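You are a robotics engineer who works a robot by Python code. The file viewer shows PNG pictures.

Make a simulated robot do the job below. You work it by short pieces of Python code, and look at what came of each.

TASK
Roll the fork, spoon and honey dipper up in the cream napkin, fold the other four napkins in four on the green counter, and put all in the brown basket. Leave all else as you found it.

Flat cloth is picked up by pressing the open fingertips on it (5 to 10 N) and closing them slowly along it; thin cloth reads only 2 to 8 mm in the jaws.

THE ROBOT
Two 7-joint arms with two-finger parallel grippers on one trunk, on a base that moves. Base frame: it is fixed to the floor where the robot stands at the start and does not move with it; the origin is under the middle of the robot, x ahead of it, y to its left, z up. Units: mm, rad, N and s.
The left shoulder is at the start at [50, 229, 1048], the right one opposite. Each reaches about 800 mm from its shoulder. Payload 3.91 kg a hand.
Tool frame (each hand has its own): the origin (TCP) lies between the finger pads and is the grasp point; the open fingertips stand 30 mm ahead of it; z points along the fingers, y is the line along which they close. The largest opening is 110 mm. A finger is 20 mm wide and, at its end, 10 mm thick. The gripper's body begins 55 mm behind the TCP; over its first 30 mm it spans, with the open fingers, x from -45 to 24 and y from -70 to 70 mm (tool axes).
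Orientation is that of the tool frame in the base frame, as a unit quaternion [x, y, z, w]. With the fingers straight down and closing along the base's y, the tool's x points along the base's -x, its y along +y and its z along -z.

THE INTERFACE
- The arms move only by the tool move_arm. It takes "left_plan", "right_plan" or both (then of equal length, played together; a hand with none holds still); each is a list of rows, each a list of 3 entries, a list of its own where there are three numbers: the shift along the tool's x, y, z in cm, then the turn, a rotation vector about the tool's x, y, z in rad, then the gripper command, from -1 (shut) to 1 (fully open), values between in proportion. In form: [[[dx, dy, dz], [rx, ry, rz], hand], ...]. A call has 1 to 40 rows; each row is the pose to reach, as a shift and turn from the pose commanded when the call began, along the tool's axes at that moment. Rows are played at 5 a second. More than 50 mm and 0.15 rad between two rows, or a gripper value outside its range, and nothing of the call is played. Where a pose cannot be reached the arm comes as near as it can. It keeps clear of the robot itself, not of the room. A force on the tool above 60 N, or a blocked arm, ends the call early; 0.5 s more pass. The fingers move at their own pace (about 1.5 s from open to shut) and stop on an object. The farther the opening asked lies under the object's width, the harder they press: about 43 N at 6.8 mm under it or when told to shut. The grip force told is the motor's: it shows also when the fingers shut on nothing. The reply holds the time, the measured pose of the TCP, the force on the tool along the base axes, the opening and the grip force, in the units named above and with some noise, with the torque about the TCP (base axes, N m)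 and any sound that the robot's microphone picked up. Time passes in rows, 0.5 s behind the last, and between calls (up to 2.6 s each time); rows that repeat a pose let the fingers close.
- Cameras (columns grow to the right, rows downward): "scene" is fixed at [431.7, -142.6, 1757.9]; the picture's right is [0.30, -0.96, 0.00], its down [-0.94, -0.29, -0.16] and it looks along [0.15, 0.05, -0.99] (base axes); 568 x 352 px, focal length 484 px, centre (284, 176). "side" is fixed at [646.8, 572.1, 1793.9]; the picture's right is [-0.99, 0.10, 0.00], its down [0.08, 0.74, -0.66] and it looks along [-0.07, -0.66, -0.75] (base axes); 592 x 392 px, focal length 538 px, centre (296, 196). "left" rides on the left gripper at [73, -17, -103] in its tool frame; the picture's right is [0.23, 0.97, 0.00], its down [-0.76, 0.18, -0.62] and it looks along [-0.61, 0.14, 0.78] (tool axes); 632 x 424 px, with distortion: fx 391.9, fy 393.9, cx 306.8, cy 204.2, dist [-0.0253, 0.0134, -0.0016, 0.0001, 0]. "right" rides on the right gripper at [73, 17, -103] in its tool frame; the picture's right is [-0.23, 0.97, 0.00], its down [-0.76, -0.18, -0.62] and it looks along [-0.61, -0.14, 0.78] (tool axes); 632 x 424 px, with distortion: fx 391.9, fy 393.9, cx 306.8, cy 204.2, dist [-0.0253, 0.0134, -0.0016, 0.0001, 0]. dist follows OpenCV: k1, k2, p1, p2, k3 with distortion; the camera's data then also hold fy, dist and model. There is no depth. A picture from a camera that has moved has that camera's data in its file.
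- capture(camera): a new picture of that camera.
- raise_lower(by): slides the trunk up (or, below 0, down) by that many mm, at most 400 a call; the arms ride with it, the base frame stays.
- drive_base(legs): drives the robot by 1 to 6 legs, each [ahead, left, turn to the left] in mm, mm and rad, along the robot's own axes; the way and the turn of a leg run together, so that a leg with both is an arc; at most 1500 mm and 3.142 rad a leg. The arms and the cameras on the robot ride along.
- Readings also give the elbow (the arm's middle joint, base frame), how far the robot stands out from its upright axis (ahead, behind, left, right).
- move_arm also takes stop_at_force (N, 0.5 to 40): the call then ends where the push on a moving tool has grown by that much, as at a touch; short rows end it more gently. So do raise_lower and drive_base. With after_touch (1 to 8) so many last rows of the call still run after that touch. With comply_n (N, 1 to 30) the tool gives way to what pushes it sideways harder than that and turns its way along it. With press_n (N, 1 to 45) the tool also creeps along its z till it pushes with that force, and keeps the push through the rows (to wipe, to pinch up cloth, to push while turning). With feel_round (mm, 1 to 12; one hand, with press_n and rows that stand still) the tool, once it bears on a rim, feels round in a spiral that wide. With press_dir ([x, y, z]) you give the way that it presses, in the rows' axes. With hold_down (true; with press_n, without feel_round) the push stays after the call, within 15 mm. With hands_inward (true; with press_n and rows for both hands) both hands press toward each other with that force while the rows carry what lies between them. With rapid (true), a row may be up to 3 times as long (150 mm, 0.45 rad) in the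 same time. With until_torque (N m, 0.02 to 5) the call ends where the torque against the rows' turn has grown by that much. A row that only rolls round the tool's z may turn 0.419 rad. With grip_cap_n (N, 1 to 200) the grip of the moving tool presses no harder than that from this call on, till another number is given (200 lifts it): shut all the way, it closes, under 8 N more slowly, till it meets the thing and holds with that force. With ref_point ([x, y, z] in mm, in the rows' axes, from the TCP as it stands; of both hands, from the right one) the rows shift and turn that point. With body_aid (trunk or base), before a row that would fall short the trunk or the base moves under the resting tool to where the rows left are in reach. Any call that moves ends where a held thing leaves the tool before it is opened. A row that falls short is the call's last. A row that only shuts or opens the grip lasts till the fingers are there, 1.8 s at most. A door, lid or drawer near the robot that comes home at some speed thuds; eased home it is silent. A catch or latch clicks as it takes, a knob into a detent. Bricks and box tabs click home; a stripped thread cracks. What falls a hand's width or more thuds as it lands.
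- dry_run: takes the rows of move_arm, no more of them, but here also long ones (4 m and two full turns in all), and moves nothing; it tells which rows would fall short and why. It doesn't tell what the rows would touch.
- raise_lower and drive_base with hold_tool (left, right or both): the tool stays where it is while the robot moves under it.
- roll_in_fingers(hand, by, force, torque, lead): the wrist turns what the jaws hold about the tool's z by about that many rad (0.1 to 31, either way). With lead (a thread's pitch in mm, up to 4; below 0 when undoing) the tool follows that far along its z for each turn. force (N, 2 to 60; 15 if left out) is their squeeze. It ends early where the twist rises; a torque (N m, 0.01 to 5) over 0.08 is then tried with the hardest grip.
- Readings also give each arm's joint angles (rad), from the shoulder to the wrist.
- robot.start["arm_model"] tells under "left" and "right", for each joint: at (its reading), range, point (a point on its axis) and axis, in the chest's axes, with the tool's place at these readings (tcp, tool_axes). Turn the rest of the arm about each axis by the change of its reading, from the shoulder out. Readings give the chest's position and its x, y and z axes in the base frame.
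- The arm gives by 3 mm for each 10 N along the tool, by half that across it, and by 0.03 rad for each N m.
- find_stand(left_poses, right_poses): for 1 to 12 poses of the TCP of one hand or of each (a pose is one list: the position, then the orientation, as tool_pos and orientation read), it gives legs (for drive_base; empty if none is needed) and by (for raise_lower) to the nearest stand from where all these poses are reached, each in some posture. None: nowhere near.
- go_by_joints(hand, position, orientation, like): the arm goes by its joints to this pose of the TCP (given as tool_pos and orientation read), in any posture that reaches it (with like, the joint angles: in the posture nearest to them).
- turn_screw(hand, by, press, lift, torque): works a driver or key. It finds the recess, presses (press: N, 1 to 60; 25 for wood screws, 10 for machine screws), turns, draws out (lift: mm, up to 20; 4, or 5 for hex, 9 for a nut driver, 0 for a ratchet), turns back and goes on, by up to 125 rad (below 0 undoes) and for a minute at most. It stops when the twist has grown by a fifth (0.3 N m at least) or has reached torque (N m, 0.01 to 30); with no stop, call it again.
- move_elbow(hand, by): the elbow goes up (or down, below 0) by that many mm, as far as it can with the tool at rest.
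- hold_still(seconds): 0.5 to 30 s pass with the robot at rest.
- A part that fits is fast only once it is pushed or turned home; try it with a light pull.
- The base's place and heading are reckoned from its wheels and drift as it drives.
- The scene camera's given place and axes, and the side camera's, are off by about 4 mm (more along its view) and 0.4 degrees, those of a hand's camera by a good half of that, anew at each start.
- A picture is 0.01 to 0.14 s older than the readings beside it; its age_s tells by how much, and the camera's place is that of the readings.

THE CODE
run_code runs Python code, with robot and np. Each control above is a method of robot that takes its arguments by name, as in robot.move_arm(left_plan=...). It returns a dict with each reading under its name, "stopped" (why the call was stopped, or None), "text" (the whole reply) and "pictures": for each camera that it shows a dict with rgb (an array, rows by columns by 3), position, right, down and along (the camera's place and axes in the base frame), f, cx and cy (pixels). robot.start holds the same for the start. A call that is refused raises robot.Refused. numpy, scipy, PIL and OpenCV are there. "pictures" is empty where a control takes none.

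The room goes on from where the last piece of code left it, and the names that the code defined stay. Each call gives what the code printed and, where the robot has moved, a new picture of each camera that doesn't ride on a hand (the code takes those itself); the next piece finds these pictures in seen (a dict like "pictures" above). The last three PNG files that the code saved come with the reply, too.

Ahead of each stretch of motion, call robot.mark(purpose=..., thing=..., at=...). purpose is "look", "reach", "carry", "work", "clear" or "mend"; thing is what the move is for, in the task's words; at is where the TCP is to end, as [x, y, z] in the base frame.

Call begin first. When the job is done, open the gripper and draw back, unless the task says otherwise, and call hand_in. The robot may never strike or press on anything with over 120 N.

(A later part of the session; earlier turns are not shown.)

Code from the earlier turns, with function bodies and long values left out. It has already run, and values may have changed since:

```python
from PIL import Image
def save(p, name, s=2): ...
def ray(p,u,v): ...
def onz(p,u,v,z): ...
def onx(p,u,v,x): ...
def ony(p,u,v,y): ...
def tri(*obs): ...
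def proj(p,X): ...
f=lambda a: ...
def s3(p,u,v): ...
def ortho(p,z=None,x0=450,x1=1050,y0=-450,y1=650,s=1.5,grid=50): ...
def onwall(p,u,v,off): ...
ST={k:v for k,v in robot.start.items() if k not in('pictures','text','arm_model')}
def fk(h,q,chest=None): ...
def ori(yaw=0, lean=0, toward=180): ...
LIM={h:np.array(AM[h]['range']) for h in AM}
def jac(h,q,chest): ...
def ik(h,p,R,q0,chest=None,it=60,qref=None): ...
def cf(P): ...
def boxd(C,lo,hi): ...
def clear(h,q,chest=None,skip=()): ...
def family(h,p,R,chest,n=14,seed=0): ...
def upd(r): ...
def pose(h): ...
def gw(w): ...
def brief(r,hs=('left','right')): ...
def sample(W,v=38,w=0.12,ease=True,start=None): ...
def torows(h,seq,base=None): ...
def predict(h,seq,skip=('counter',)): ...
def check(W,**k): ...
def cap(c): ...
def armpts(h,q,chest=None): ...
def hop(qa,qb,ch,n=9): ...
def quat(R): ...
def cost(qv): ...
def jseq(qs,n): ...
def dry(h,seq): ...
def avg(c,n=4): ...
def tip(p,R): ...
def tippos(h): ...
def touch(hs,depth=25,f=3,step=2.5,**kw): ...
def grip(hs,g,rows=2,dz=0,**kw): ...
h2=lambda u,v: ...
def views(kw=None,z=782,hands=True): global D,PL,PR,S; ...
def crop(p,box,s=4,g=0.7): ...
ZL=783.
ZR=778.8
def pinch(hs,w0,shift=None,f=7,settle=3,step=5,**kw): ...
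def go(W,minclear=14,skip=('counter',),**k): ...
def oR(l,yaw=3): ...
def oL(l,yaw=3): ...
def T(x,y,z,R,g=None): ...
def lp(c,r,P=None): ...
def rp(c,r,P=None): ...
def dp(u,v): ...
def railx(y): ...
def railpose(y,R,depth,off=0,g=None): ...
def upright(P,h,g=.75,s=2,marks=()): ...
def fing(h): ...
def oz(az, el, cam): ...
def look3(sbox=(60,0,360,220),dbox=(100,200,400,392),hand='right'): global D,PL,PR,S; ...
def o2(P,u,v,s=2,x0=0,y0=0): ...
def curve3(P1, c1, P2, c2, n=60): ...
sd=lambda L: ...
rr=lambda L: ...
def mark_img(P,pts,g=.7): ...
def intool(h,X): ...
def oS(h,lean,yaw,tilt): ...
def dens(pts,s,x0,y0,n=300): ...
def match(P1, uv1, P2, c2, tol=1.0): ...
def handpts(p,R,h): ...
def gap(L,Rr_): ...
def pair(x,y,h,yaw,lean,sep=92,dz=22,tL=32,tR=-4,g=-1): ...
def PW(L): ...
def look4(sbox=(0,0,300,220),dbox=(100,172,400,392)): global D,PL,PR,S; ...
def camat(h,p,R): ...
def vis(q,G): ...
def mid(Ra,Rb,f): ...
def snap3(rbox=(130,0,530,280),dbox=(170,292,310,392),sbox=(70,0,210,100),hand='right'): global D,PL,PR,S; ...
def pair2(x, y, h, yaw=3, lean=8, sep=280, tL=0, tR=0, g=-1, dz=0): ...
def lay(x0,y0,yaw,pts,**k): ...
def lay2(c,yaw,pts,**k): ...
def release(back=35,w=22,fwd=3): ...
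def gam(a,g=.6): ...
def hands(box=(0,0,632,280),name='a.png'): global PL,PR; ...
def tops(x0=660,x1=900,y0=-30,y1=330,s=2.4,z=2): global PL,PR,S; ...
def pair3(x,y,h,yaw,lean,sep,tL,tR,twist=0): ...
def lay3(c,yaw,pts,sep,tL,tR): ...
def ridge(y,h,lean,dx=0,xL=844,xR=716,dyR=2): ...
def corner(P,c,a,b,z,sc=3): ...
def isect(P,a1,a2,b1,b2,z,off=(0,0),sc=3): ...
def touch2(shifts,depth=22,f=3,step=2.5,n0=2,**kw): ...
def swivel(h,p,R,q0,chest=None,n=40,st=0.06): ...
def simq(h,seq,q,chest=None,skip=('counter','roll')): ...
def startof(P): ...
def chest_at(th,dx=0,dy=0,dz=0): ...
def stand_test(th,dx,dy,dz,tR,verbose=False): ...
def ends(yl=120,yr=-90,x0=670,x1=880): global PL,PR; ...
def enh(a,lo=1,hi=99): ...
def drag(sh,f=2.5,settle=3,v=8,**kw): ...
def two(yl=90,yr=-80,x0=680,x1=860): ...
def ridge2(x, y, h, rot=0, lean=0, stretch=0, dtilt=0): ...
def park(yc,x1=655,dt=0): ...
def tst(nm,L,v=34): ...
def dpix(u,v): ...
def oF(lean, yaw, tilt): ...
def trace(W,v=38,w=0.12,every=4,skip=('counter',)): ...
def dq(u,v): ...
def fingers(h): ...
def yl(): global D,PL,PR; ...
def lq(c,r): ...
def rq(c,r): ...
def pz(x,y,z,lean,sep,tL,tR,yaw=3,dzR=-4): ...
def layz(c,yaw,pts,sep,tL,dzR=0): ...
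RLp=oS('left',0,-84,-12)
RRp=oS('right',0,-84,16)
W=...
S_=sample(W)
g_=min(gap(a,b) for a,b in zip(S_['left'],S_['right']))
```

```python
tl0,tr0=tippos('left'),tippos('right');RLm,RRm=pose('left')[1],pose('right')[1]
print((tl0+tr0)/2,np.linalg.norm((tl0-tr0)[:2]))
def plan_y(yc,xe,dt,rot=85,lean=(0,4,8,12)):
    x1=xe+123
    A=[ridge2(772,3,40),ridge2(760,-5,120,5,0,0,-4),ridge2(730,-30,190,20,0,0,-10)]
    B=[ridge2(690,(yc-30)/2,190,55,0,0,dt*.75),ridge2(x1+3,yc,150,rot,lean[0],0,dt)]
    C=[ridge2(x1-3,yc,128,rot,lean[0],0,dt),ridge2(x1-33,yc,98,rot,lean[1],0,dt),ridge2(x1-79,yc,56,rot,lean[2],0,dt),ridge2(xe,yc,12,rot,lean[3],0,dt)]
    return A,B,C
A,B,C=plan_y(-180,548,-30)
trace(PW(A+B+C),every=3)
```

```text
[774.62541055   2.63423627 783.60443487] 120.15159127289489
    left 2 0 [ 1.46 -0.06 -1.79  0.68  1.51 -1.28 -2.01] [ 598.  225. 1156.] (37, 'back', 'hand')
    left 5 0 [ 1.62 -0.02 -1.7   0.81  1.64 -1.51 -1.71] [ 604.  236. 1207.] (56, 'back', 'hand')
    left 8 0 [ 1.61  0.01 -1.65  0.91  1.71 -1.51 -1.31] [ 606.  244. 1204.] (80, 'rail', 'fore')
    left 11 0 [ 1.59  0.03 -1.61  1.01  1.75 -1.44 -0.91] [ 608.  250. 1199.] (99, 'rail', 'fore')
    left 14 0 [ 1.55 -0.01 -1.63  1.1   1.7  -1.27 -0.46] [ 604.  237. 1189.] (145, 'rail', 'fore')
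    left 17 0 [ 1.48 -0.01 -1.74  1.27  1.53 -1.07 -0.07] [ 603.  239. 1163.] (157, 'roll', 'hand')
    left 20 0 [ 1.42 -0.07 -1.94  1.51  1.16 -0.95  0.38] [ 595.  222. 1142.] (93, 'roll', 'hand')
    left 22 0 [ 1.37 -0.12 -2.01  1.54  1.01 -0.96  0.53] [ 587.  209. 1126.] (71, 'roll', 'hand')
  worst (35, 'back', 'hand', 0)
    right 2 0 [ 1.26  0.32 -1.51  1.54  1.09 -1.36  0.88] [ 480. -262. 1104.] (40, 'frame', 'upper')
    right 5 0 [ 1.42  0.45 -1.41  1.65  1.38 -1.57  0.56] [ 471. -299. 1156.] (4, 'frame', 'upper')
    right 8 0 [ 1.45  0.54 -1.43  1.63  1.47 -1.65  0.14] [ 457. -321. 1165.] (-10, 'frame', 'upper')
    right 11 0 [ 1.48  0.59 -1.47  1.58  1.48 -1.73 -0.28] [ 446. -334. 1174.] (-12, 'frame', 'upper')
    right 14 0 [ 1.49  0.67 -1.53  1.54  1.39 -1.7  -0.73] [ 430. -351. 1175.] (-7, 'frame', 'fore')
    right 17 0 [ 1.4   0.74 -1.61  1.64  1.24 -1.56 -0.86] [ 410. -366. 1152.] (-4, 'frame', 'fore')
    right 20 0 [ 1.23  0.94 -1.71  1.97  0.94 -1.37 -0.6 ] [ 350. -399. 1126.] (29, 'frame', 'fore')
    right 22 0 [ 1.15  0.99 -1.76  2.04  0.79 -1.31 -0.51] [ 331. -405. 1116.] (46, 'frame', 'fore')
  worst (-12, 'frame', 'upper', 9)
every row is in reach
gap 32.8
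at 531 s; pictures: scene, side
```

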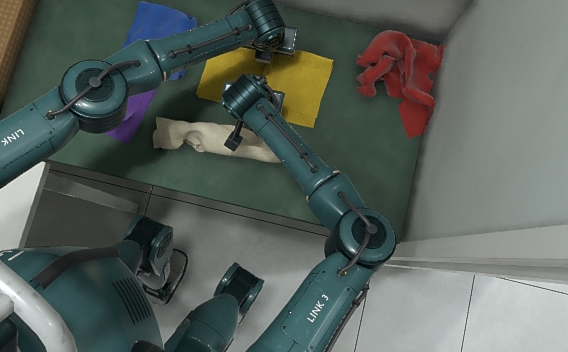

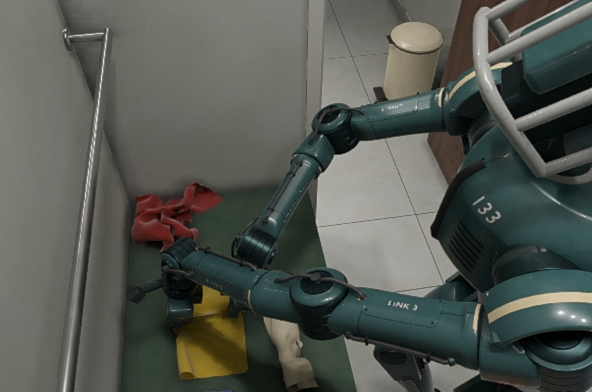

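```python
print(LIM['right'].T)
q0=np.array(ST['right_joint angles'])
for dz in (0,80):
  ch=chest_at(-0.197,0,0,dz)
  for nm,(a,b) in (('lift',ridge2(755,10,185,10,0,0,-6)),('turn',ridge2(690,-100,185,55,0,0,-18)),('down',ridge2(671,-180,150,85,0,0,-25)),('end',ridge2(548,-180,12,85,12,0,-25))):
    print(dz,nm)
    sw=swivel('right',b[0],b[1],q0,ch)
    for k,q in sw[::6]+sw[-1:]: print('   ',k,q.round(2),fk('right',q,ch)[2][3].round(),clear('right',q,ch,skip=('counter','roll')))
```

```text
[[-1.15192 -0.40143 -2.56563  0.03491 -2.86234 -2.00713 -3.00197]
 [ 2.96706  2.56563  2.56563  2.51327  2.86234  2.00713  3.00197]]
0 lift
    -35 [ 2.23 -0.04 -2.53  1.58  2.41 -0.67  0.48] [ 470. -155. 1371.] (147, 'frame', 'upper')
    -29 [ 2.14  0.07 -2.39  1.58  2.17 -0.78  0.62] [ 477. -188. 1350.] (114, 'frame', 'upper')
    -23 [ 2.03  0.17 -2.22  1.58  1.95 -0.91  0.72] [ 484. -220. 1320.] (82, 'frame', 'upper')
    -17 [ 1.89  0.26 -2.03  1.58  1.76 -1.07  0.77] [ 490. -245. 1282.] (56, 'frame', 'upper')
    -11 [ 1.73  0.31 -1.82  1.58  1.59 -1.24  0.79] [ 492. -262. 1238.] (40, 'frame', 'upper')
    -5 [ 1.56  0.33 -1.6   1.58  1.44 -1.41  0.79] [ 493. -268. 1191.] (33, 'frame', 'upper')
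    1 [ 1.39  0.32 -1.38  1.58  1.28 -1.57  0.75] [ 490. -264. 1145.] (38, 'frame', 'upper')
    7 [ 1.23  0.27 -1.17  1.58  1.12 -1.72  0.69] [ 486. -249. 1101.] (52, 'frame', 'upper')
    13 [ 1.08  0.19 -0.97  1.58  0.93 -1.87  0.6 ] [ 478. -225. 1061.] (77, 'frame', 'upper')
    18 [ 0.98  0.11 -0.81  1.58  0.77 -1.97  0.5 ] [ 471. -199. 1033.] (103, 'frame', 'upper')
0 turn
    -26 [ 2.17  0.36 -2.51  1.62  2.22 -0.99 -0.48] [ 444. -273. 1347.] (38, 'frame', 'upper')
    -20 [ 2.06  0.47 -2.31  1.62  2.03 -1.12 -0.39] [ 442. -303. 1315.] (13, 'frame', 'upper')
    -14 [ 1.92  0.56 -2.09  1.62  1.86 -1.27 -0.33] [ 440. -326. 1277.] (-2, 'frame', 'upper')
    -8 [ 1.75  0.62 -1.85  1.62  1.72 -1.42 -0.29] [ 439. -340. 1237.] (-7, 'frame', 'upper')
    -2 [ 1.58  0.64 -1.61  1.62  1.58 -1.56 -0.28] [ 438. -345. 1196.] (-8, 'frame', 'upper')
    4 [ 1.41  0.63 -1.37  1.62  1.44 -1.71 -0.29] [ 437. -342. 1155.] (-6, 'frame', 'upper')
    10 [ 1.24  0.58 -1.13  1.62  1.3  -1.85 -0.32] [ 437. -331. 1115.] (-2, 'frame', 'upper')
    15 [ 1.11  0.52 -0.94  1.62  1.17 -1.98 -0.37] [ 437. -315. 1083.] (8, 'frame', 'upper')
0 down
    -22 [ 2.07  0.46 -2.53  1.54  2.   -1.03 -1.04] [ 442. -304. 1314.] (12, 'frame', 'upper')
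    -16 [ 1.95  0.58 -2.31  1.54  1.82 -1.18 -0.98] [ 434. -331. 1282.] (1, 'frame', 'upper')
    -10 [ 1.81  0.66 -2.08  1.54  1.66 -1.32 -0.96] [ 427. -350. 1245.] (-8, 'frame', 'fore')
    -4 [ 1.65  0.71 -1.83  1.54  1.52 -1.46 -0.95] [ 421. -360. 1208.] (-11, 'frame', 'fore')
    2 [ 1.48  0.73 -1.58  1.54  1.39 -1.59 -0.97] [ 417. -363. 1171.] (-9, 'frame', 'fore')
    8 [ 1.3   0.71 -1.33  1.54  1.25 -1.72 -1.  ] [ 414. -359. 1134.] (-5, 'frame', 'fore')
    14 [ 1.14  0.66 -1.08  1.54  1.1  -1.85 -1.06] [ 412. -348. 1098.] (2, 'frame', 'fore')
    20 [ 1.    0.59 -0.85  1.54  0.93 -1.97 -1.14] [ 412. -329. 1062.] (14, 'frame', 'fore')
    20 [ 1.    0.59 -0.85  1.54  0.93 -1.97 -1.14] [ 412. -329. 1062.] (14, 'frame', 'fore')
0 end
    -13 [ 1.76  0.82 -2.51  2.04  0.95 -0.87 -0.27] [ 389. -385. 1219.] (22, 'frame', 'fore')
    -7 [ 1.59  0.93 -2.28  2.04  0.93 -1.   -0.39] [ 361. -402. 1185.] (30, 'frame', 'fore')
    -1 [ 1.39  1.01 -2.03  2.04  0.89 -1.11 -0.49] [ 339. -410. 1153.] (37, 'frame', 'fore')
    5 [ 1.18  1.05 -1.77  2.04  0.86 -1.2  -0.57] [ 320. -412. 1125.] (38, 'part', 'hand')
    11 [ 0.96  1.05 -1.51  2.04  0.82 -1.28 -0.65] [ 302. -410. 1098.] (38, 'part', 'hand')
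    17 [ 0.74  1.03 -1.25  2.04  0.77 -1.37 -0.73] [ 286. -404. 1070.] (38, 'part', 'hand')
    23 [ 0.54  0.98 -1.    2.04  0.71 -1.45 -0.83] [ 270. -392. 1040.] (38, 'part', 'hand')
    29 [ 0.35  0.89 -0.76  2.04  0.64 -1.54 -0.94] [ 253. -372. 1006.] (38, 'part', 'hand')
    35 [ 0.2   0.75 -0.54  2.04  0.53 -1.64 -1.09] [ 238. -341.  970.] (38, 'part', 'hand')
    40 [ 0.11  0.61 -0.38  2.04  0.42 -1.71 -1.23] [ 229. -307.  941.] (38, 'part', 'hand')
80 lift
    -31 [ 2.02 -0.03 -2.53  1.54  2.14 -0.59  0.66] [ 501. -162. 1393.] (138, 'part', 'upper')
    -25 [ 1.92  0.08 -2.37  1.54  1.91 -0.73  0.76] [ 504. -195. 1368.] (105, 'frame', 'upper')
    -19 [ 1.8   0.18 -2.19  1.54  1.71 -0.89  0.82] [ 504. -226. 1334.] (75, 'frame', 'upper')
    -13 [ 1.66  0.26 -1.98  1.54  1.53 -1.05  0.83] [ 501. -248. 1293.] (52, 'part', 'upper')
    -7 [ 1.5   0.31 -1.76  1.54  1.37 -1.22  0.8 ] [ 495. -261. 1248.] (40, 'frame', 'upper')
    -1 [ 1.33  0.32 -1.54  1.54  1.22 -1.38  0.76] [ 486. -263. 1203.] (39, 'frame', 'upper')
    5 [ 1.16  0.3  -1.32  1.54  1.06 -1.53  0.69] [ 475. -254. 1159.] (48, 'frame', 'upper')
    11 [ 1.01  0.24 -1.1   1.54  0.89 -1.67  0.6 ] [ 462. -235. 1119.] (68, 'frame', 'upper')
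    17 [ 0.87  0.16 -0.91  1.54  0.71 -1.79  0.48] [ 448. -208. 1084.] (99, 'frame', 'upper')
    23 [ 0.75  0.05 -0.72  1.54  0.5  -1.88  0.34] [ 433. -172. 1058.] (136, 'frame', 'upper')
    29 [ 0.66 -0.08 -0.56  1.54  0.29 -1.94  0.18] [ 420. -132. 1041.] (174, 'rail', 'fore')
    35 [ 0.58 -0.22 -0.4   1.54  0.06 -1.97  0.01] [ 408.  -90. 1033.] (174, 'rail', 'fore')
    40 [ 0.54 -0.34 -0.27  1.54 -0.13 -1.97 -0.14] [ 399.  -53. 1035.] (174, 'rail', 'fore')
80 turn
    -24 [ 1.98  0.34 -2.51  1.58  2.09 -0.87 -0.42] [ 470. -272. 1378.] (30, 'frame', 'upper')
    -18 [ 1.87  0.45 -2.32  1.58  1.9  -1.01 -0.34] [ 463. -302. 1347.] (4, 'frame', 'upper')
    -12 [ 1.74  0.54 -2.1   1.58  1.73 -1.16 -0.3 ] [ 454. -323. 1310.] (-11, 'frame', 'upper')
    -6 [ 1.58  0.6  -1.86  1.58  1.58 -1.31 -0.28] [ 446. -336. 1270.] (-12, 'frame', 'upper')
    0 [ 1.41  0.62 -1.62  1.58  1.44 -1.46 -0.29] [ 438. -340. 1231.] (-7, 'frame', 'upper')
    6 [ 1.23  0.61 -1.37  1.58  1.3  -1.6  -0.32] [ 430. -336. 1191.] (2, 'frame', 'upper')
    12 [ 1.07  0.57 -1.14  1.58  1.15 -1.74 -0.37] [ 423. -324. 1152.] (14, 'frame', 'upper')
    18 [ 0.92  0.49 -0.91  1.58  0.99 -1.87 -0.45] [ 417. -303. 1115.] (31, 'frame', 'upper')
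    23 [ 0.82  0.4  -0.74  1.58  0.83 -1.98 -0.53] [ 412. -279. 1088.] (50, 'frame', 'upper')
80 down
    -20 [ 1.87  0.44 -2.53  1.46  1.9  -0.92 -0.99] [ 464. -300. 1344.] (5, 'frame', 'upper')
    -14 [ 1.76  0.54 -2.31  1.46  1.71 -1.06 -0.95] [ 452. -326. 1314.] (-11, 'frame', 'upper')
    -8 [ 1.63  0.63 -2.07  1.46  1.55 -1.21 -0.94] [ 439. -343. 1280.] (-9, 'frame', 'upper')
    -2 [ 1.47  0.68 -1.82  1.46  1.41 -1.34 -0.95] [ 428. -353. 1244.] (-10, 'frame', 'fore')
    4 [ 1.3   0.69 -1.57  1.46  1.27 -1.47 -0.98] [ 418. -354. 1208.] (-5, 'frame', 'fore')
    10 [ 1.14  0.68 -1.32  1.46  1.12 -1.6  -1.03] [ 409. -349. 1173.] (3, 'frame', 'fore')
    16 [ 0.99  0.63 -1.07  1.46  0.97 -1.72 -1.1 ] [ 401. -336. 1138.] (13, 'frame', 'fore')
    22 [ 0.85  0.55 -0.84  1.46  0.79 -1.82 -1.19] [ 396. -315. 1105.] (29, 'frame', 'fore')
    28 [ 0.74  0.44 -0.62  1.46  0.6  -1.92 -1.31] [ 393. -288. 1075.] (29, 'part', 'hand')
    32 [ 0.69  0.36 -0.49  1.46  0.46 -1.97 -1.4 ] [ 392. -266. 1059.] (29, 'part', 'hand')
80 end
    -11 [ 1.52  0.71 -2.51  1.84  0.8  -0.76 -0.15] [ 415. -364. 1246.] (13, 'frame', 'upper')
    -5 [ 1.37  0.82 -2.27  1.84  0.79 -0.88 -0.31] [ 383. -383. 1218.] (25, 'frame', 'fore')
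    1 [ 1.19  0.9  -2.02  1.84  0.76 -0.98 -0.43] [ 355. -392. 1189.] (36, 'frame', 'fore')
    7 [ 0.99  0.94 -1.76  1.84  0.72 -1.07 -0.55] [ 329. -395. 1163.] (38, 'part', 'hand')
    13 [ 0.79  0.95 -1.5   1.84  0.68 -1.15 -0.65] [ 306. -391. 1137.] (38, 'part', 'hand')
    19 [ 0.58  0.93 -1.24  1.84  0.63 -1.22 -0.76] [ 284. -382. 1110.] (38, 'part', 'hand')
    25 [ 0.39  0.87 -0.99  1.84  0.56 -1.3  -0.88] [ 261. -367. 1082.] (38, 'part', 'hand')
    31 [ 0.23  0.77 -0.74  1.84  0.48 -1.38 -1.02] [ 240. -343. 1051.] (38, 'part', 'hand')
    37 [ 0.09  0.63 -0.52  1.84  0.37 -1.45 -1.18] [ 222. -307. 1021.] (38, 'part', 'hand')
    40 [ 0.04  0.55 -0.42  1.84  0.31 -1.48 -1.27] [ 214. -285. 1007.] (38, 'part', 'hand')
at 531 s; pictures: none, as the robot has not moved
```

```python
robot.mark(purpose='work',thing='yellow napkin',at=[755,10,1000])
r=go(PW([ridge2(773,3,35),ridge2(765,6,110,3,0,0,-3),ridge2(752,10,190,10,0,0,-6)]),v=26,minclear=20)
r=upd(robot.hold_still(seconds=0.8))
PL=cap('left');PR=cap('right');S=avg('scene',2);D=avg('side',2)
Image.fromarray(np.concatenate([gam(PL['rgb']),gam(PR['rgb'])],1)).save('a.png')
Image.fromarray(crop(D,(100,170,320,392),4,.7)).save('b.png')
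```

```text
t 533.6 stopped None
  left [ 807.8   26.1 1002.3] z [ 0.1   0.03 -0.99] F [-2.2, -0.5, 0.1] open 1.6 gf 43.2 el [ 611.  263. 1207.] q [ 1.62  0.07 -1.69  0.88  1.58 -1.48 -1.85] (40, 'back', 'hand')
  right [689.7  -6.9 997.6] z [ 0.17  0.05 -0.98] F [2.4, 1.5, 0.6] open 2.2 gf 43.2 el [ 492. -264. 1149.] q [ 1.41  0.32 -1.39  1.59  1.3  -1.57  0.76] (37, 'frame', 'upper')
  * left joints allow a turn about the tool's z of [1.047, -4.887]
  * right joints allow a turn about the tool's z of [2.443, -3.142]
at 535 s; pictures: scene, side, a.png, b.png
```

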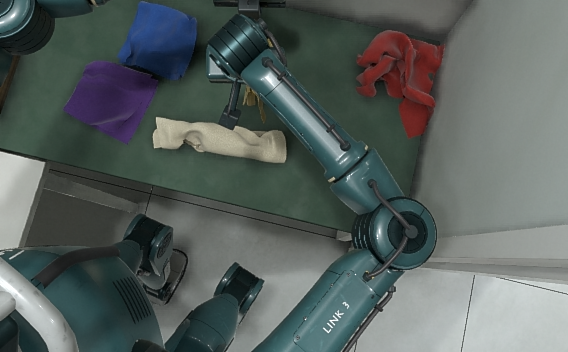

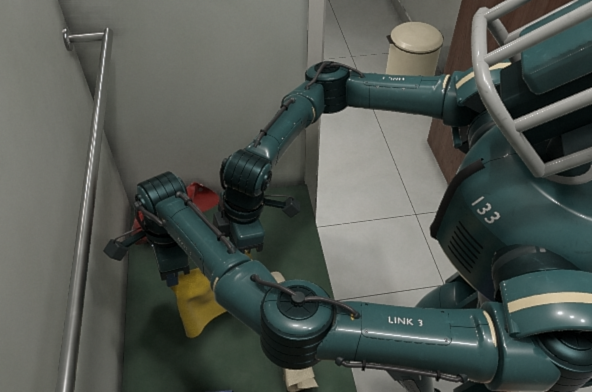

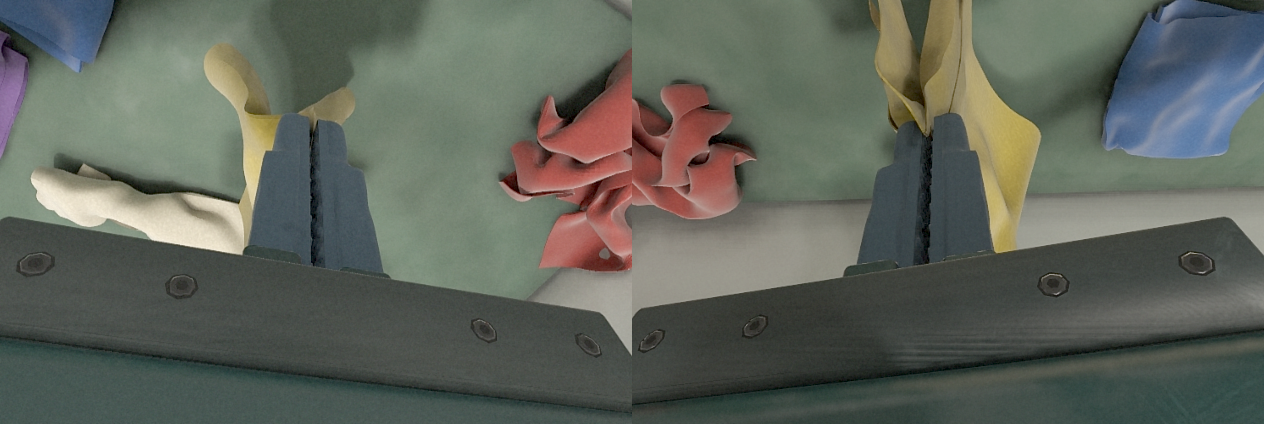

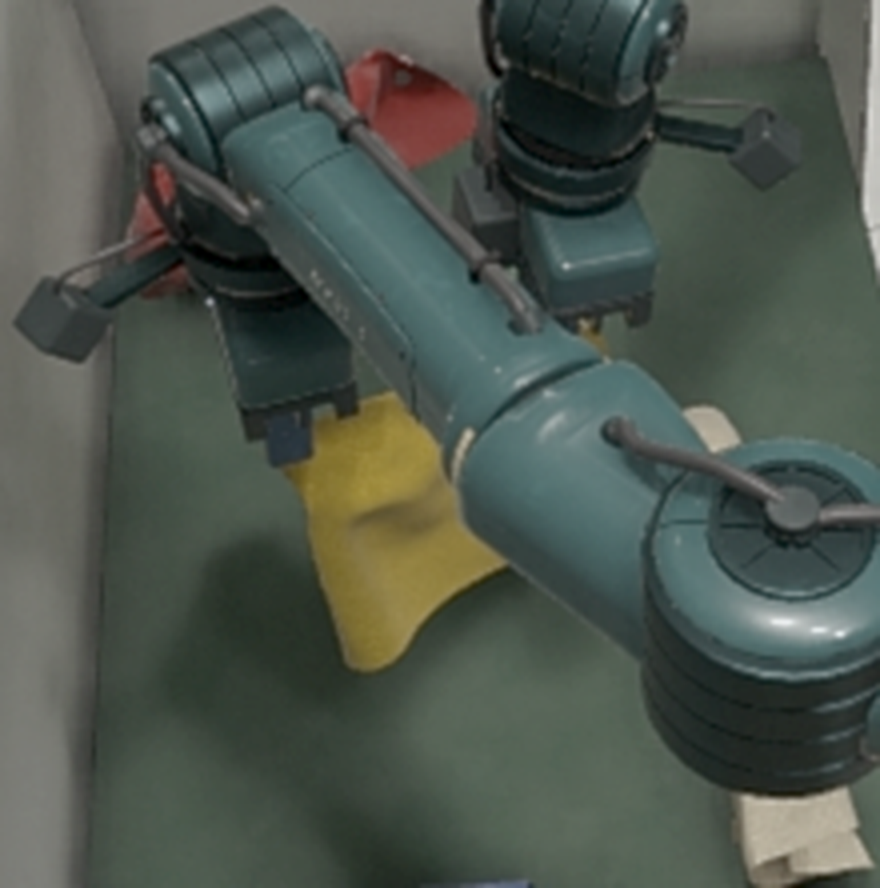

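```python
print(tri((PL,225,50),(PR,408,132)))
print(ST['text'][-900:] if 'text' in ST else list(ST))
def laypath(cen,rot,dt,lean=(0,2,4,6),dt2=None):
    dt2=dt if dt2 is None else dt2
    a=np.radians(rot);d=np.array([np.sin(a),-np.cos(a)]);c=np.array(cen,float)
    P=lambda s,h,l,t: ridge2(*(c+d*s),h,rot,l,0,t)
    return [P(-88,160,0,dt),P(-84,125,lean[0],dt),P(-45,108,lean[0],dt),P(-10,88,lean[1],(2*dt+dt2)/3),P(35,54,lean[2],(dt+2*dt2)/3),P(75,12,lean[3],dt2)]
def evalp(L,dx,dy,dz=0):
    ch=chest_at(-0.197,dx,dy,dz);st={h:(pose(h)[0]+[dx,dy,dz],pose(h)[1]) for h in ('left','right')}
    S_=sample(PW(L),v=45,w=.14,start=st)
    return {h:simq(h,S_[h],np.array(ST[h+'_joint angles']),ch,('counter','roll'))[1] for h in S_}
for rot,cen in ((85,(622,-185)),(65,(615,-192)),(45,(610,-200))):
  for dx,dy in ((0,0),(-80,0),(-120,-20)):
    for dt in (-12,-25):
        L=laypath(cen,rot,dt)
        c1=(L[0][0][0]+L[0][1][0])/2
        L=[ridge2((752+dx+c1[0])/2-25,10+dy-25,192,(10+rot)/2,0,0,(dt-6)/2)]+[ridge2(c1[0],c1[1]+15,186,rot-5,0,0,dt)]+L
        o=evalp(L,dx,dy);print(rot,dx,dy,dt,'L',o['left']['clear'],o['left']['ikerr'],o['left']['lim'],'R',o['right']['clear'],o['right']['ikerr'],o['right']['lim'])
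```

```text
(array([789.9,  79.3, 838.6]), [4.9, 4.9])
['stopped', 'clock', 'left_tool_pos', 'left_orientation', 'left_force', 'left_ft_torque', 'left_opening', 'left_grip_force', 'left_joint angles', 'left_elbow', 'right_tool_pos', 'right_orientation', 'right_force', 'right_ft_torque', 'right_opening', 'right_grip_force', 'right_joint angles', 'right_elbow', 'trunk travel left (down, up)', 'robot x, y, heading', 'stands out', 'chest position', 'chest axes', "right joints allow a turn about the tool's z of", 'stopped in row 8 (right hand)', 'left_mean force', 'right_mean force', "left joints allow a turn about the tool's z of", 'stopped in row 5 (left hand)', 'the right forearm leant on something, up to 6 N', 'the right forearm leant on something, up to 7 N', 'stopped in row 7 (left hand)', 'stopped in row 9 (right hand)', 'stopped in row 10 (left hand)', 'stopped in row 5 (right hand)', 'stopped in row 3 (left hand)', 'left_still pressing with', 'stopped in row 6 (right hand)', 'stopped in row 8 (left hand)']
85 0 0 -12 L (54, 'back', 'hand', 0) 88.4 (0.02, 2, 16) R (-22, 'frame', 'fore', 15) 0.0 (0.36, 4, 8)
85 0 0 -25 L (54, 'back', 'hand', 0) 0.0 (0.19, 2, 16) R (-11, 'frame', 'upper', 4) 0.0 (0.26, 6, 9)
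85 -80 0 -12 L (131, 'back', 'hand', 0) 1589.4 (0.02, 2, 13) R (-15, 'part', 'hand', 16) 0.1 (0.4, 6, 9)
85 -80 0 -25 L (130, 'back', 'hand', 0) 159.2 (0.02, 4, 16) R (17, 'part', 'hand', 16) 0.0 (0.27, 6, 8)
85 -120 -20 -12 L (36, 'rail', 'hand', 16) 979.9 (0.02, 4, 13) R (-24, 'frame', 'hand', 16) 689.8 (0.02, 4, 16)
85 -120 -20 -25 L (167, 'rail', 'fore', 0) 638.6 (0.02, 4, 14) R (18, 'part', 'hand', 16) 1.7 (0.14, 4, 16)
65 0 0 -12 L (60, 'back', 'hand', 0) 179.5 (0.02, 2, 13) R (-36, 'part', 'hand', 15) 0.0 (0.25, 4, 7)
65 0 0 -25 L (56, 'back', 'hand', 0) 29.3 (0.02, 2, 14) R (-10, 'frame', 'upper', 4) 0.0 (0.23, 6, 7)
65 -80 0 -12 L (24, 'rail', 'hand', 14) 942.9 (0.02, 2, 10) R (-36, 'part', 'hand', 14) 0.0 (0.41, 6, 4)
65 -80 0 -25 L (132, 'back', 'hand', 0) 356.4 (0.03, 2, 11) R (-6, 'part', 'hand', 14) 0.0 (0.24, 6, 6)
65 -120 -20 -12 L (37, 'rail', 'hand', 13) 967.3 (0.02, 2, 9) R (-36, 'part', 'hand', 13) 0.1 (0.41, 6, 6)
65 -120 -20 -25 L (95, 'part', 'hand', 14) 611.8 (0.02, 3, 13) R (-6, 'part', 'hand', 14) 0.1 (0.25, 6, 7)
45 0 0 -12 L (63, 'back', 'hand', 0) 241.1 (0.02, 2, 10) R (-39, 'part', 'hand', 13) 0.0 (0.2, 4, 5)
45 0 0 -25 L (61, 'back', 'hand', 0) 164.6 (0.02, 4, 11) R (-16, 'frame', 'fore', 13) 0.0 (0.22, 6, 6)
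45 -80 0 -12 L (143, 'rail', 'fore', 0) 602.1 (0.02, 2, 8) R (-39, 'part', 'hand', 12) 0.0 (0.4, 6, 3)
45 -80 0 -25 L (42, 'rail', 'hand', 12) 1023.2 (0.02, 2, 8) R (-14, 'part', 'hand', 12) 0.0 (0.21, 6, 5)
45 -120 -20 -12 L (-212, 'white', 'hand', 11) 1151.2 (0.02, 4, 7) R (-39, 'part', 'hand', 11) 0.0 (0.4, 6, 3)
45 -120 -20 -25 L (170, 'rail', 'fore', 0) 1639.1 (0.02, 4, 9) R (-14, 'part', 'hand', 11) 0.0 (0.21, 6, 4)
at 535 s; pictures: none, as the robot has not moved
```

```python
print(ST['stands out'],ST['robot x, y, heading'],ST['chest position'],ST['trunk travel left (down, up)'])
def evalq(L,qR,dx=0,dy=0,dz=0,show=False):
    ch=chest_at(-0.197,dx,dy,dz);st={h:(pose(h)[0]+[dx,dy,dz],pose(h)[1]) for h in ('left','right')}
    S_=sample(PW(L),v=45,w=.14,start=st);o={}
    for h in S_:
        q=np.array(ST[h+'_joint angles']) if h=='left' else qR
        o[h]=simq(h,S_[h],q,ch,('counter','roll'))[1]
        if show:
            for i,(p,R,g) in enumerate(S_[h]):
                q,e=ik(h,p,R,q,ch);print('   ',h,i,p.round(),round(e),q.round(2),fk(h,q,ch)[2][3].round(),clear(h,q,ch,skip=('counter','roll')))
    o['gap']=min(gap(a,b) for a,b in zip(S_['left'],S_['right']))
    return o
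sw=dict(swivel('right',*pose('right'),np.array(ST['right_joint angles'])))
print({k:fk('right',sw[k])[2][3].round().tolist() for k in (0,6,12,-12,-20,-28)})
for k in (0,12,-20,-28):
  for dt in (-22,-30):
    for ln in (0,-8):
        L=laypath((615,-176),88,dt,lean=(0,ln/3,ln*2/3,ln))
        L=[ridge2(660,45,192,35,0,0,-12),ridge2(560,-30,192,65,0,0,dt*.8),ridge2(528,-150,186,85,0,0,dt)]+L
        o=evalq(L,sw[k]);print(k,dt,ln,'L',o['left']['clear'],o['left']['ikerr'],o['left']['lim'],'R',o['right']['clear'],o['right']['ikerr'],o['right']['lim'],o['gap'])
```

```text
[670.0, 300.0, 300.0, 370.0] [209.9, 104.0, -0.197] [212.0, 106.2, 1194.1] [-415.0, 88.0]
{0: [492.0, -264.0, 1149.0], 6: [487.0, -250.0, 1104.0], 12: [480.0, -226.0, 1064.0], -12: [493.0, -260.0, 1242.0], -20: [488.0, -235.0, 1299.0], -28: [479.0, -196.0, 1345.0]}
0 -22 0 L (52, 'back', 'hand', 0) 0.1 (0.18, 2, 17) R (-10, 'frame', 'upper', 6) 0.0 (0.28, 6, 8) 31.0
0 -22 -8 L (51, 'back', 'hand', 0) 0.1 (0.09, 2, 18) R (-11, 'frame', 'upper', 6) 0.0 (0.28, 6, 9) 30.6
0 -30 0 L (52, 'back', 'hand', 0) 0.0 (0.31, 2, 18) R (-12, 'frame', 'upper', 7) 0.0 (0.19, 6, 9) 29.9
0 -30 -8 L (52, 'back', 'hand', 0) 0.1 (0.25, 2, 18) R (-12, 'frame', 'upper', 7) 0.0 (0.19, 6, 9) 29.9
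12 -22 0 L (52, 'back', 'hand', 0) 0.1 (0.18, 2, 17) R (6, 'frame', 'fore', 14) 0.1 (0.02, 6, 3) 31.0
12 -22 -8 L (51, 'back', 'hand', 0) 0.1 (0.09, 2, 18) R (5, 'frame', 'fore', 15) 0.1 (0.02, 6, 3) 30.6
12 -30 0 L (52, 'back', 'hand', 0) 0.0 (0.31, 2, 18) R (0, 'frame', 'upper', 7) 0.1 (0.02, 6, 3) 29.9
12 -30 -8 L (52, 'back', 'hand', 0) 0.1 (0.25, 2, 18) R (-1, 'frame', 'upper', 7) 0.1 (0.02, 6, 3) 29.9
-20 -22 0 L (52, 'back', 'hand', 0) 0.1 (0.18, 2, 17) R (-13, 'frame', 'upper', 16) 0.0 (0.25, 3, 12) 31.0
-20 -22 -8 L (51, 'back', 'hand', 0) 0.1 (0.09, 2, 18) R (-13, 'frame', 'upper', 16) 0.1 (0.24, 3, 12) 30.6
-20 -30 0 L (52, 'back', 'hand', 0) 0.0 (0.31, 2, 18) R (-12, 'frame', 'upper', 16) 0.0 (0.2, 3, 12) 29.9
-20 -30 -8 L (52, 'back', 'hand', 0) 0.1 (0.25, 2, 18) R (-11, 'frame', 'upper', 15) 0.0 (0.2, 3, 12) 29.9
-28 -22 0 L (52, 'back', 'hand', 0) 0.1 (0.18, 2, 17) R (-11, 'frame', 'upper', 15) 0.1 (0.02, 3, 11) 31.0
-28 -22 -8 L (51, 'back', 'hand', 0) 0.1 (0.09, 2, 18) R (-8, 'frame', 'upper', 15) 0.1 (0.02, 3, 11) 30.6
-28 -30 0 L (52, 'back', 'hand', 0) 0.0 (0.31, 2, 18) R (-6, 'frame', 'upper', 15) 0.1 (0.02, 3, 11) 29.9
-28 -30 -8 L (52, 'back', 'hand', 0) 0.1 (0.25, 2, 18) R (-5, 'frame', 'upper', 15) 0.1 (0.02, 3, 11) 29.9
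at 535 s; pictures: none, as the robot has not moved
```

```python
import itertools,time
def laypath2(cen,rot,dt,l0,l1):
    a=np.radians(rot);d=np.array([np.sin(a),-np.cos(a)]);c=np.array(cen,float)
    P=lambda s,h,f: ridge2(*(c+d*s),h,rot,l0+(l1-l0)*f,0,dt)
    return [P(-88,160,0),P(-84,125,0),P(-45,108,.2),P(-10,88,.4),P(35,54,.7),P(75,12,1)]
t0_=time.time();res=[]
for (dx,dy),k,dt,(l0,l1) in itertools.product(((-40,0),(-60,-30),(-80,-30),(-80,-70)),(0,10),(-24,),((10,0),(15,8),(20,15))):
    L=laypath2((615,-176),88,dt,l0,l1)
    L=[ridge2(620+dx/2,20+dy,192,40,l0/2,0,-14),ridge2(530,-140,186,82,l0,0,dt)]+L
    o=evalq(L,sw[k],dx,dy);print(dx,dy,k,dt,l0,l1,'L',o['left']['clear'][0],o['left']['ikerr'],o['left']['lim'],'R',o['right']['clear'],o['right']['ikerr'],o['right']['lim'],o['gap'])
print(time.time()-t0_)
```

```text
-40 0 0 -24 10 0 L 96 0.1 (0.08, 2, 16) R (13, 'frame', 'fore', 13) 0.0 (0.31, 6, 5) 29.5
-40 0 0 -24 15 8 L 96 0.1 (0.18, 2, 16) R (14, 'frame', 'fore', 14) 0.0 (0.27, 4, 9) 29.2
-40 0 0 -24 20 15 L 96 0.1 (0.22, 2, 16) R (15, 'frame', 'fore', 14) 0.1 (0.21, 4, 9) 29.0
-40 0 10 -24 10 0 L 96 0.1 (0.08, 2, 16) R (24, 'frame', 'fore', 13) 0.0 (0.02, 6, 4) 29.5
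-40 0 10 -24 15 8 L 96 0.1 (0.18, 2, 16) R (23, 'frame', 'fore', 14) 0.1 (0.02, 6, 4) 29.2
-40 0 10 -24 20 15 L 96 0.1 (0.22, 2, 16) R (24, 'frame', 'fore', 15) 0.1 (0.02, 6, 3) 29.0
-60 -30 0 -24 10 0 L 116 0.0 (0.19, 2, 16) R (8, 'frame', 'fore', 13) 0.1 (0.31, 6, 5) 28.7
-60 -30 0 -24 15 8 L 116 0.1 (0.28, 2, 16) R (9, 'frame', 'fore', 14) 0.0 (0.31, 6, 4) 28.5
-60 -30 0 -24 20 15 L 116 0.1 (0.31, 2, 16) R (9, 'frame', 'fore', 14) 0.0 (0.27, 4, 9) 28.3
-60 -30 10 -24 10 0 L 116 0.0 (0.19, 2, 16) R (17, 'frame', 'fore', 13) 0.0 (0.04, 6, 5) 28.7
-60 -30 10 -24 15 8 L 116 0.1 (0.28, 2, 16) R (18, 'frame', 'fore', 14) 0.0 (0.03, 6, 4) 28.5
-60 -30 10 -24 20 15 L 116 0.1 (0.31, 2, 16) R (20, 'frame', 'fore', 14) 0.0 (0.02, 6, 4) 28.3
-80 -30 0 -24 10 0 L 135 25.1 (0.02, 2, 16) R (17, 'frame', 'fore', 13) 0.0 (0.32, 6, 5) 28.4
-80 -30 0 -24 15 8 L 135 0.0 (0.22, 2, 16) R (19, 'frame', 'fore', 14) 0.0 (0.32, 6, 5) 28.2
-80 -30 0 -24 20 15 L 135 0.1 (0.28, 2, 16) R (19, 'frame', 'fore', 14) 0.0 (0.31, 6, 4) 28.0
-80 -30 10 -24 10 0 L 135 25.1 (0.02, 2, 16) R (26, 'frame', 'fore', 13) 0.0 (0.05, 6, 4) 28.4
-80 -30 10 -24 15 8 L 135 0.0 (0.22, 2, 16) R (27, 'frame', 'fore', 13) 0.0 (0.04, 6, 4) 28.2
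-80 -30 10 -24 20 15 L 135 0.1 (0.28, 2, 16) R (28, 'frame', 'fore', 14) 0.0 (0.04, 6, 4) 28.0
-80 -70 0 -24 10 0 L 137 0.0 (0.32, 2, 16) R (0, 'frame', 'fore', 13) 0.0 (0.32, 6, 6) 27.2
-80 -70 0 -24 15 8 L 137 0.1 (0.4, 2, 16) R (3, 'frame', 'fore', 14) 0.0 (0.32, 6, 5) 27.1
-80 -70 0 -24 20 15 L 137 0.1 (0.43, 2, 16) R (2, 'frame', 'fore', 14) 0.0 (0.31, 6, 4) 26.9
-80 -70 10 -24 10 0 L 137 0.0 (0.32, 2, 16) R (9, 'frame', 'fore', 13) 0.0 (0.05, 6, 5) 27.2
-80 -70 10 -24 15 8 L 137 0.1 (0.4, 2, 16) R (10, 'frame', 'fore', 14) 0.0 (0.04, 6, 4) 27.1
-80 -70 10 -24 20 15 L 137 0.1 (0.43, 2, 16) R (12, 'frame', 'fore', 14) 0.0 (0.04, 6, 4) 26.9
1.420309066772461
at 535 s; pictures: none, as the robot has not moved
```

```python
for (dx,dy),k,dt,(l0,l1) in itertools.product(((-55,0),(-65,0),(-75,0)),(0,),(-24,-28),((10,2),(14,8))):
    L=laypath2((614,-177),88,dt,l0,l1)
    L=[ridge2(620+dx/2,20+dy,192,40,l0/2,0,-14),ridge2(530,-140,186,82,l0,0,dt)]+L
    o=evalq(L,sw[k],dx,dy);print(dx,dy,k,dt,l0,l1,'L',o['left']['clear'][0],o['left']['ikerr'],o['left']['lim'],'R',o['right']['clear'],o['right']['ikerr'],o['right']['lim'],o['gap'])
L=laypath2((614,-177),88,-26,12,6);L=[ridge2(590,20,192,40,6,0,-14),ridge2(530,-140,186,82,12,0,-26)]+L
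evalq(L,sw[0],-65,0,show=True)
```

```text
-55 0 0 -24 10 2 L 110 7.4 (0.02, 2, 16) R (20, 'frame', 'fore', 13) 0.0 (0.31, 6, 5) 29.5
-55 0 0 -24 14 8 L 110 0.1 (0.14, 2, 16) R (20, 'frame', 'fore', 14) 0.0 (0.31, 6, 4) 29.3
-55 0 0 -28 10 2 L 110 0.0 (0.14, 2, 16) R (25, 'frame', 'fore', 13) 0.0 (0.29, 6, 6) 29.5
-55 0 0 -28 14 8 L 110 0.1 (0.21, 2, 16) R (26, 'frame', 'fore', 14) 0.0 (0.29, 6, 5) 29.4
-65 0 0 -24 10 2 L 119 72.7 (0.02, 4, 16) R (24, 'frame', 'fore', 13) 0.1 (0.31, 6, 5) 29.3
-65 0 0 -24 14 8 L 119 0.1 (0.09, 2, 16) R (25, 'frame', 'fore', 14) 0.0 (0.31, 6, 4) 29.2
-65 0 0 -28 10 2 L 119 0.0 (0.07, 2, 16) R (29, 'frame', 'fore', 13) 0.0 (0.29, 6, 6) 29.3
-65 0 0 -28 14 8 L 119 0.1 (0.18, 2, 16) R (32, 'frame', 'fore', 13) 0.0 (0.3, 6, 5) 29.2
-75 0 0 -24 10 2 L 128 70.5 (0.02, 2, 15) R (27, 'part', 'hand', 16) 0.1 (0.32, 6, 5) 29.2
-75 0 0 -24 14 8 L 128 2.5 (0.02, 2, 16) R (27, 'part', 'hand', 16) 0.0 (0.32, 6, 5) 29.0
-75 0 0 -28 10 2 L 128 58.7 (0.02, 4, 16) R (34, 'frame', 'fore', 13) 0.1 (0.3, 6, 6) 29.2
-75 0 0 -28 14 8 L 129 0.0 (0.14, 2, 16) R (36, 'frame', 'fore', 13) 0.0 (0.3, 6, 5) 29.1
    left 0 [ 727.   37. 1003.] 0 [ 1.63  0.16 -1.69  1.04  1.59 -1.48 -1.72] [ 549.  288. 1209.] (119, 'back', 'hand')
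    left 1 [ 696.   53. 1005.] 0 [ 1.64  0.28 -1.68  1.27  1.6  -1.46 -1.48] [ 551.  326. 1212.] (144, 'rail', 'fore')
    left 2 [ 668.   62. 1006.] 0 [ 1.64  0.36 -1.67  1.44  1.6  -1.45 -1.26] [ 550.  351. 1213.] (166, 'rail', 'fore')
    left 3 [ 642.   65. 1007.] 0 [ 1.64  0.41 -1.66  1.57  1.6  -1.42 -1.05] [ 547.  367. 1213.] (188, 'rail', 'fore')
    left 4 [ 619.   63. 1007.] 0 [ 1.64  0.44 -1.66  1.68  1.59 -1.39 -0.84] [ 546.  378. 1212.] (211, 'rail', 'fore')
    left 5 [ 596.   47. 1006.] 0 [ 1.64  0.43 -1.65  1.75  1.55 -1.35 -0.61] [ 547.  373. 1212.] (236, 'rail', 'fore')
    left 6 [ 575.   20. 1006.] 0 [ 1.64  0.37 -1.65  1.79  1.51 -1.32 -0.38] [ 549.  355. 1212.] (235, 'rail', 'upper')
    left 7 [ 556.  -12. 1004.] 0 [ 1.63  0.28 -1.65  1.79  1.46 -1.3  -0.15] [ 551.  327. 1211.] (235, 'rail', 'upper')
    left 8 [ 539.  -47. 1002.] 0 [ 1.62  0.18 -1.66  1.76  1.4  -1.29  0.07] [ 550.  295. 1209.] (239, 'rail', 'upper')
    left 9 [525. -80. 997.] 0 [ 1.61  0.07 -1.66  1.7   1.35 -1.29  0.26] [ 545.  261. 1206.] (239, 'frame', 'hand')
    left 10 [ 517. -107.  965.] 0 [ 1.56 -0.04 -1.71  1.6   1.28 -1.27  0.37] [ 537.  228. 1188.] (210, 'part', 'hand')
    left 11 [ 533. -108.  931.] 0 [ 1.5  -0.04 -1.76  1.53  1.25 -1.2   0.32] [ 536.  228. 1169.] (209, 'frame', 'hand')
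    left 12 [ 577. -109.  913.] 0 [ 1.46 -0.04 -1.76  1.35  1.29 -1.15  0.15] [ 535.  229. 1156.] (205, 'part', 'hand')
    left 13 [ 615. -110.  889.] 0 [ 1.41 -0.07 -1.76  1.16  1.34 -1.1  -0.02] [ 530.  221. 1140.] (201, 'part', 'hand')
    left 14 [ 649. -111.  861.] 0 [ 1.34 -0.13 -1.74  0.91  1.4  -1.06 -0.22] [ 519.  204. 1120.] (198, 'part', 'hand')
    left 15 [ 673. -112.  838.] 0 [ 1.28 -0.22 -1.72  0.65  1.46 -1.03 -0.41] [ 503.  180. 1105.] (196, 'part', 'hand')
    left 16 [ 683. -113.  826.] 0 [ 1.24 -0.29 -1.69  0.47  1.49 -1.02 -0.54] [ 489.  161. 1098.] (195, 'back', 'hand')
    right 0 [611.  -7. 998.] 0 [ 1.41  0.34 -1.4   1.64  1.31 -1.59  0.73] [ 425. -268. 1150.] (51, 'frame', 'upper')
    right 1 [ 586.   -9. 1000.] 0 [ 1.42  0.37 -1.41  1.74  1.33 -1.63  0.67] [ 421. -277. 1153.] (46, 'frame', 'upper')
    right 2 [ 564.  -13. 1002.] 0 [ 1.43  0.39 -1.42  1.82  1.35 -1.65  0.59] [ 417. -284. 1156.] (43, 'frame', 'upper')
    right 3 [ 549.  -18. 1003.] 0 [ 1.44  0.41 -1.43  1.87  1.37 -1.68  0.49] [ 414. -289. 1159.] (41, 'frame', 'upper')
    right 4 [ 540.  -27. 1003.] 0 [ 1.45  0.44 -1.45  1.91  1.38 -1.69  0.37] [ 411. -295. 1162.] (40, 'frame', 'upper')
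    right 5 [ 534.  -51. 1002.] 0 [ 1.46  0.5  -1.47  1.96  1.37 -1.7   0.23] [ 400. -312. 1166.] (40, 'frame', 'upper')
    right 6 [ 528.  -85. 1001.] 0 [ 1.47  0.6  -1.48  2.02  1.35 -1.69  0.05] [ 380. -337. 1170.] (50, 'frame', 'upper')
    right 7 [ 524. -125. 1000.] 0 [ 1.48  0.73 -1.5   2.07  1.33 -1.68 -0.15] [ 354. -363. 1174.] (70, 'frame', 'fore')
    right 8 [ 522. -166.  998.] 0 [ 1.49  0.85 -1.52  2.1   1.29 -1.65 -0.37] [ 324. -386. 1177.] (75, 'frame', 'fore')
    right 9 [ 521. -203.  994.] 0 [ 1.49  0.95 -1.53  2.11  1.26 -1.6  -0.59] [ 295. -403. 1179.] (75, 'frame', 'hand')
    right 10 [ 523. -229.  962.] 0 [ 1.43  1.03 -1.57  2.08  1.19 -1.49 -0.74] [ 274. -413. 1169.] (47, 'frame', 'hand')
    right 11 [ 539. -230.  927.] 0 [ 1.37  0.97 -1.61  1.98  1.13 -1.42 -0.76] [ 287. -405. 1156.] (46, 'frame', 'hand')
    right 12 [ 583. -231.  909.] 0 [ 1.36  0.85 -1.61  1.77  1.15 -1.38 -0.84] [ 319. -386. 1148.] (38, 'frame', 'fore')
    right 13 [ 621. -233.  885.] 0 [ 1.34  0.73 -1.62  1.55  1.17 -1.34 -0.93] [ 346. -363. 1136.] (29, 'frame', 'fore')
    right 14 [ 655. -234.  858.] 0 [ 1.3   0.6  -1.63  1.31  1.2  -1.29 -1.03] [ 372. -334. 1123.] (30, 'frame', 'fore')
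    right 15 [ 679. -234.  834.] 0 [ 1.27  0.49 -1.63  1.1   1.22 -1.25 -1.13] [ 390. -308. 1110.] (33, 'part', 'hand')
    right 16 [ 689. -235.  822.] 0 [ 1.26  0.44 -1.63  0.99  1.23 -1.23 -1.18] [ 398. -293. 1104.] (32, 'part', 'hand')
at 535 s; pictures: none, as the robot has not moved
```

```python
S=avg('scene',3);D=avg('side',3)
Image.fromarray(crop(S,(0,120,400,352),3,.6)).save('a.png');Image.fromarray(crop(D,(292,60,592,392),3,.6)).save('b.png')
P0=robot.start['pictures'];Image.fromarray(np.concatenate([crop(P0['side'],(292,40,592,392),2,.6),crop(P0['scene'],(0,0,400,352),2,.6)],1)).save('c.png')
for uv in ((150,240),(240,292),(165,285)):
    print([onz(S,*uv,z).round().tolist() for z in (0,200,500)])
```

```text
[[334.0, 333.0, 0.0], [345.0, 279.0, 200.0], [362.0, 198.0, 500.0]]
[[256.0, -34.0, 0.0], [276.0, -46.0, 200.0], [306.0, -65.0, 500.0]]
[[200.0, 228.0, 0.0], [227.0, 186.0, 200.0], [266.0, 123.0, 500.0]]
at 535 s; pictures: a.png, b.png, c.png
```

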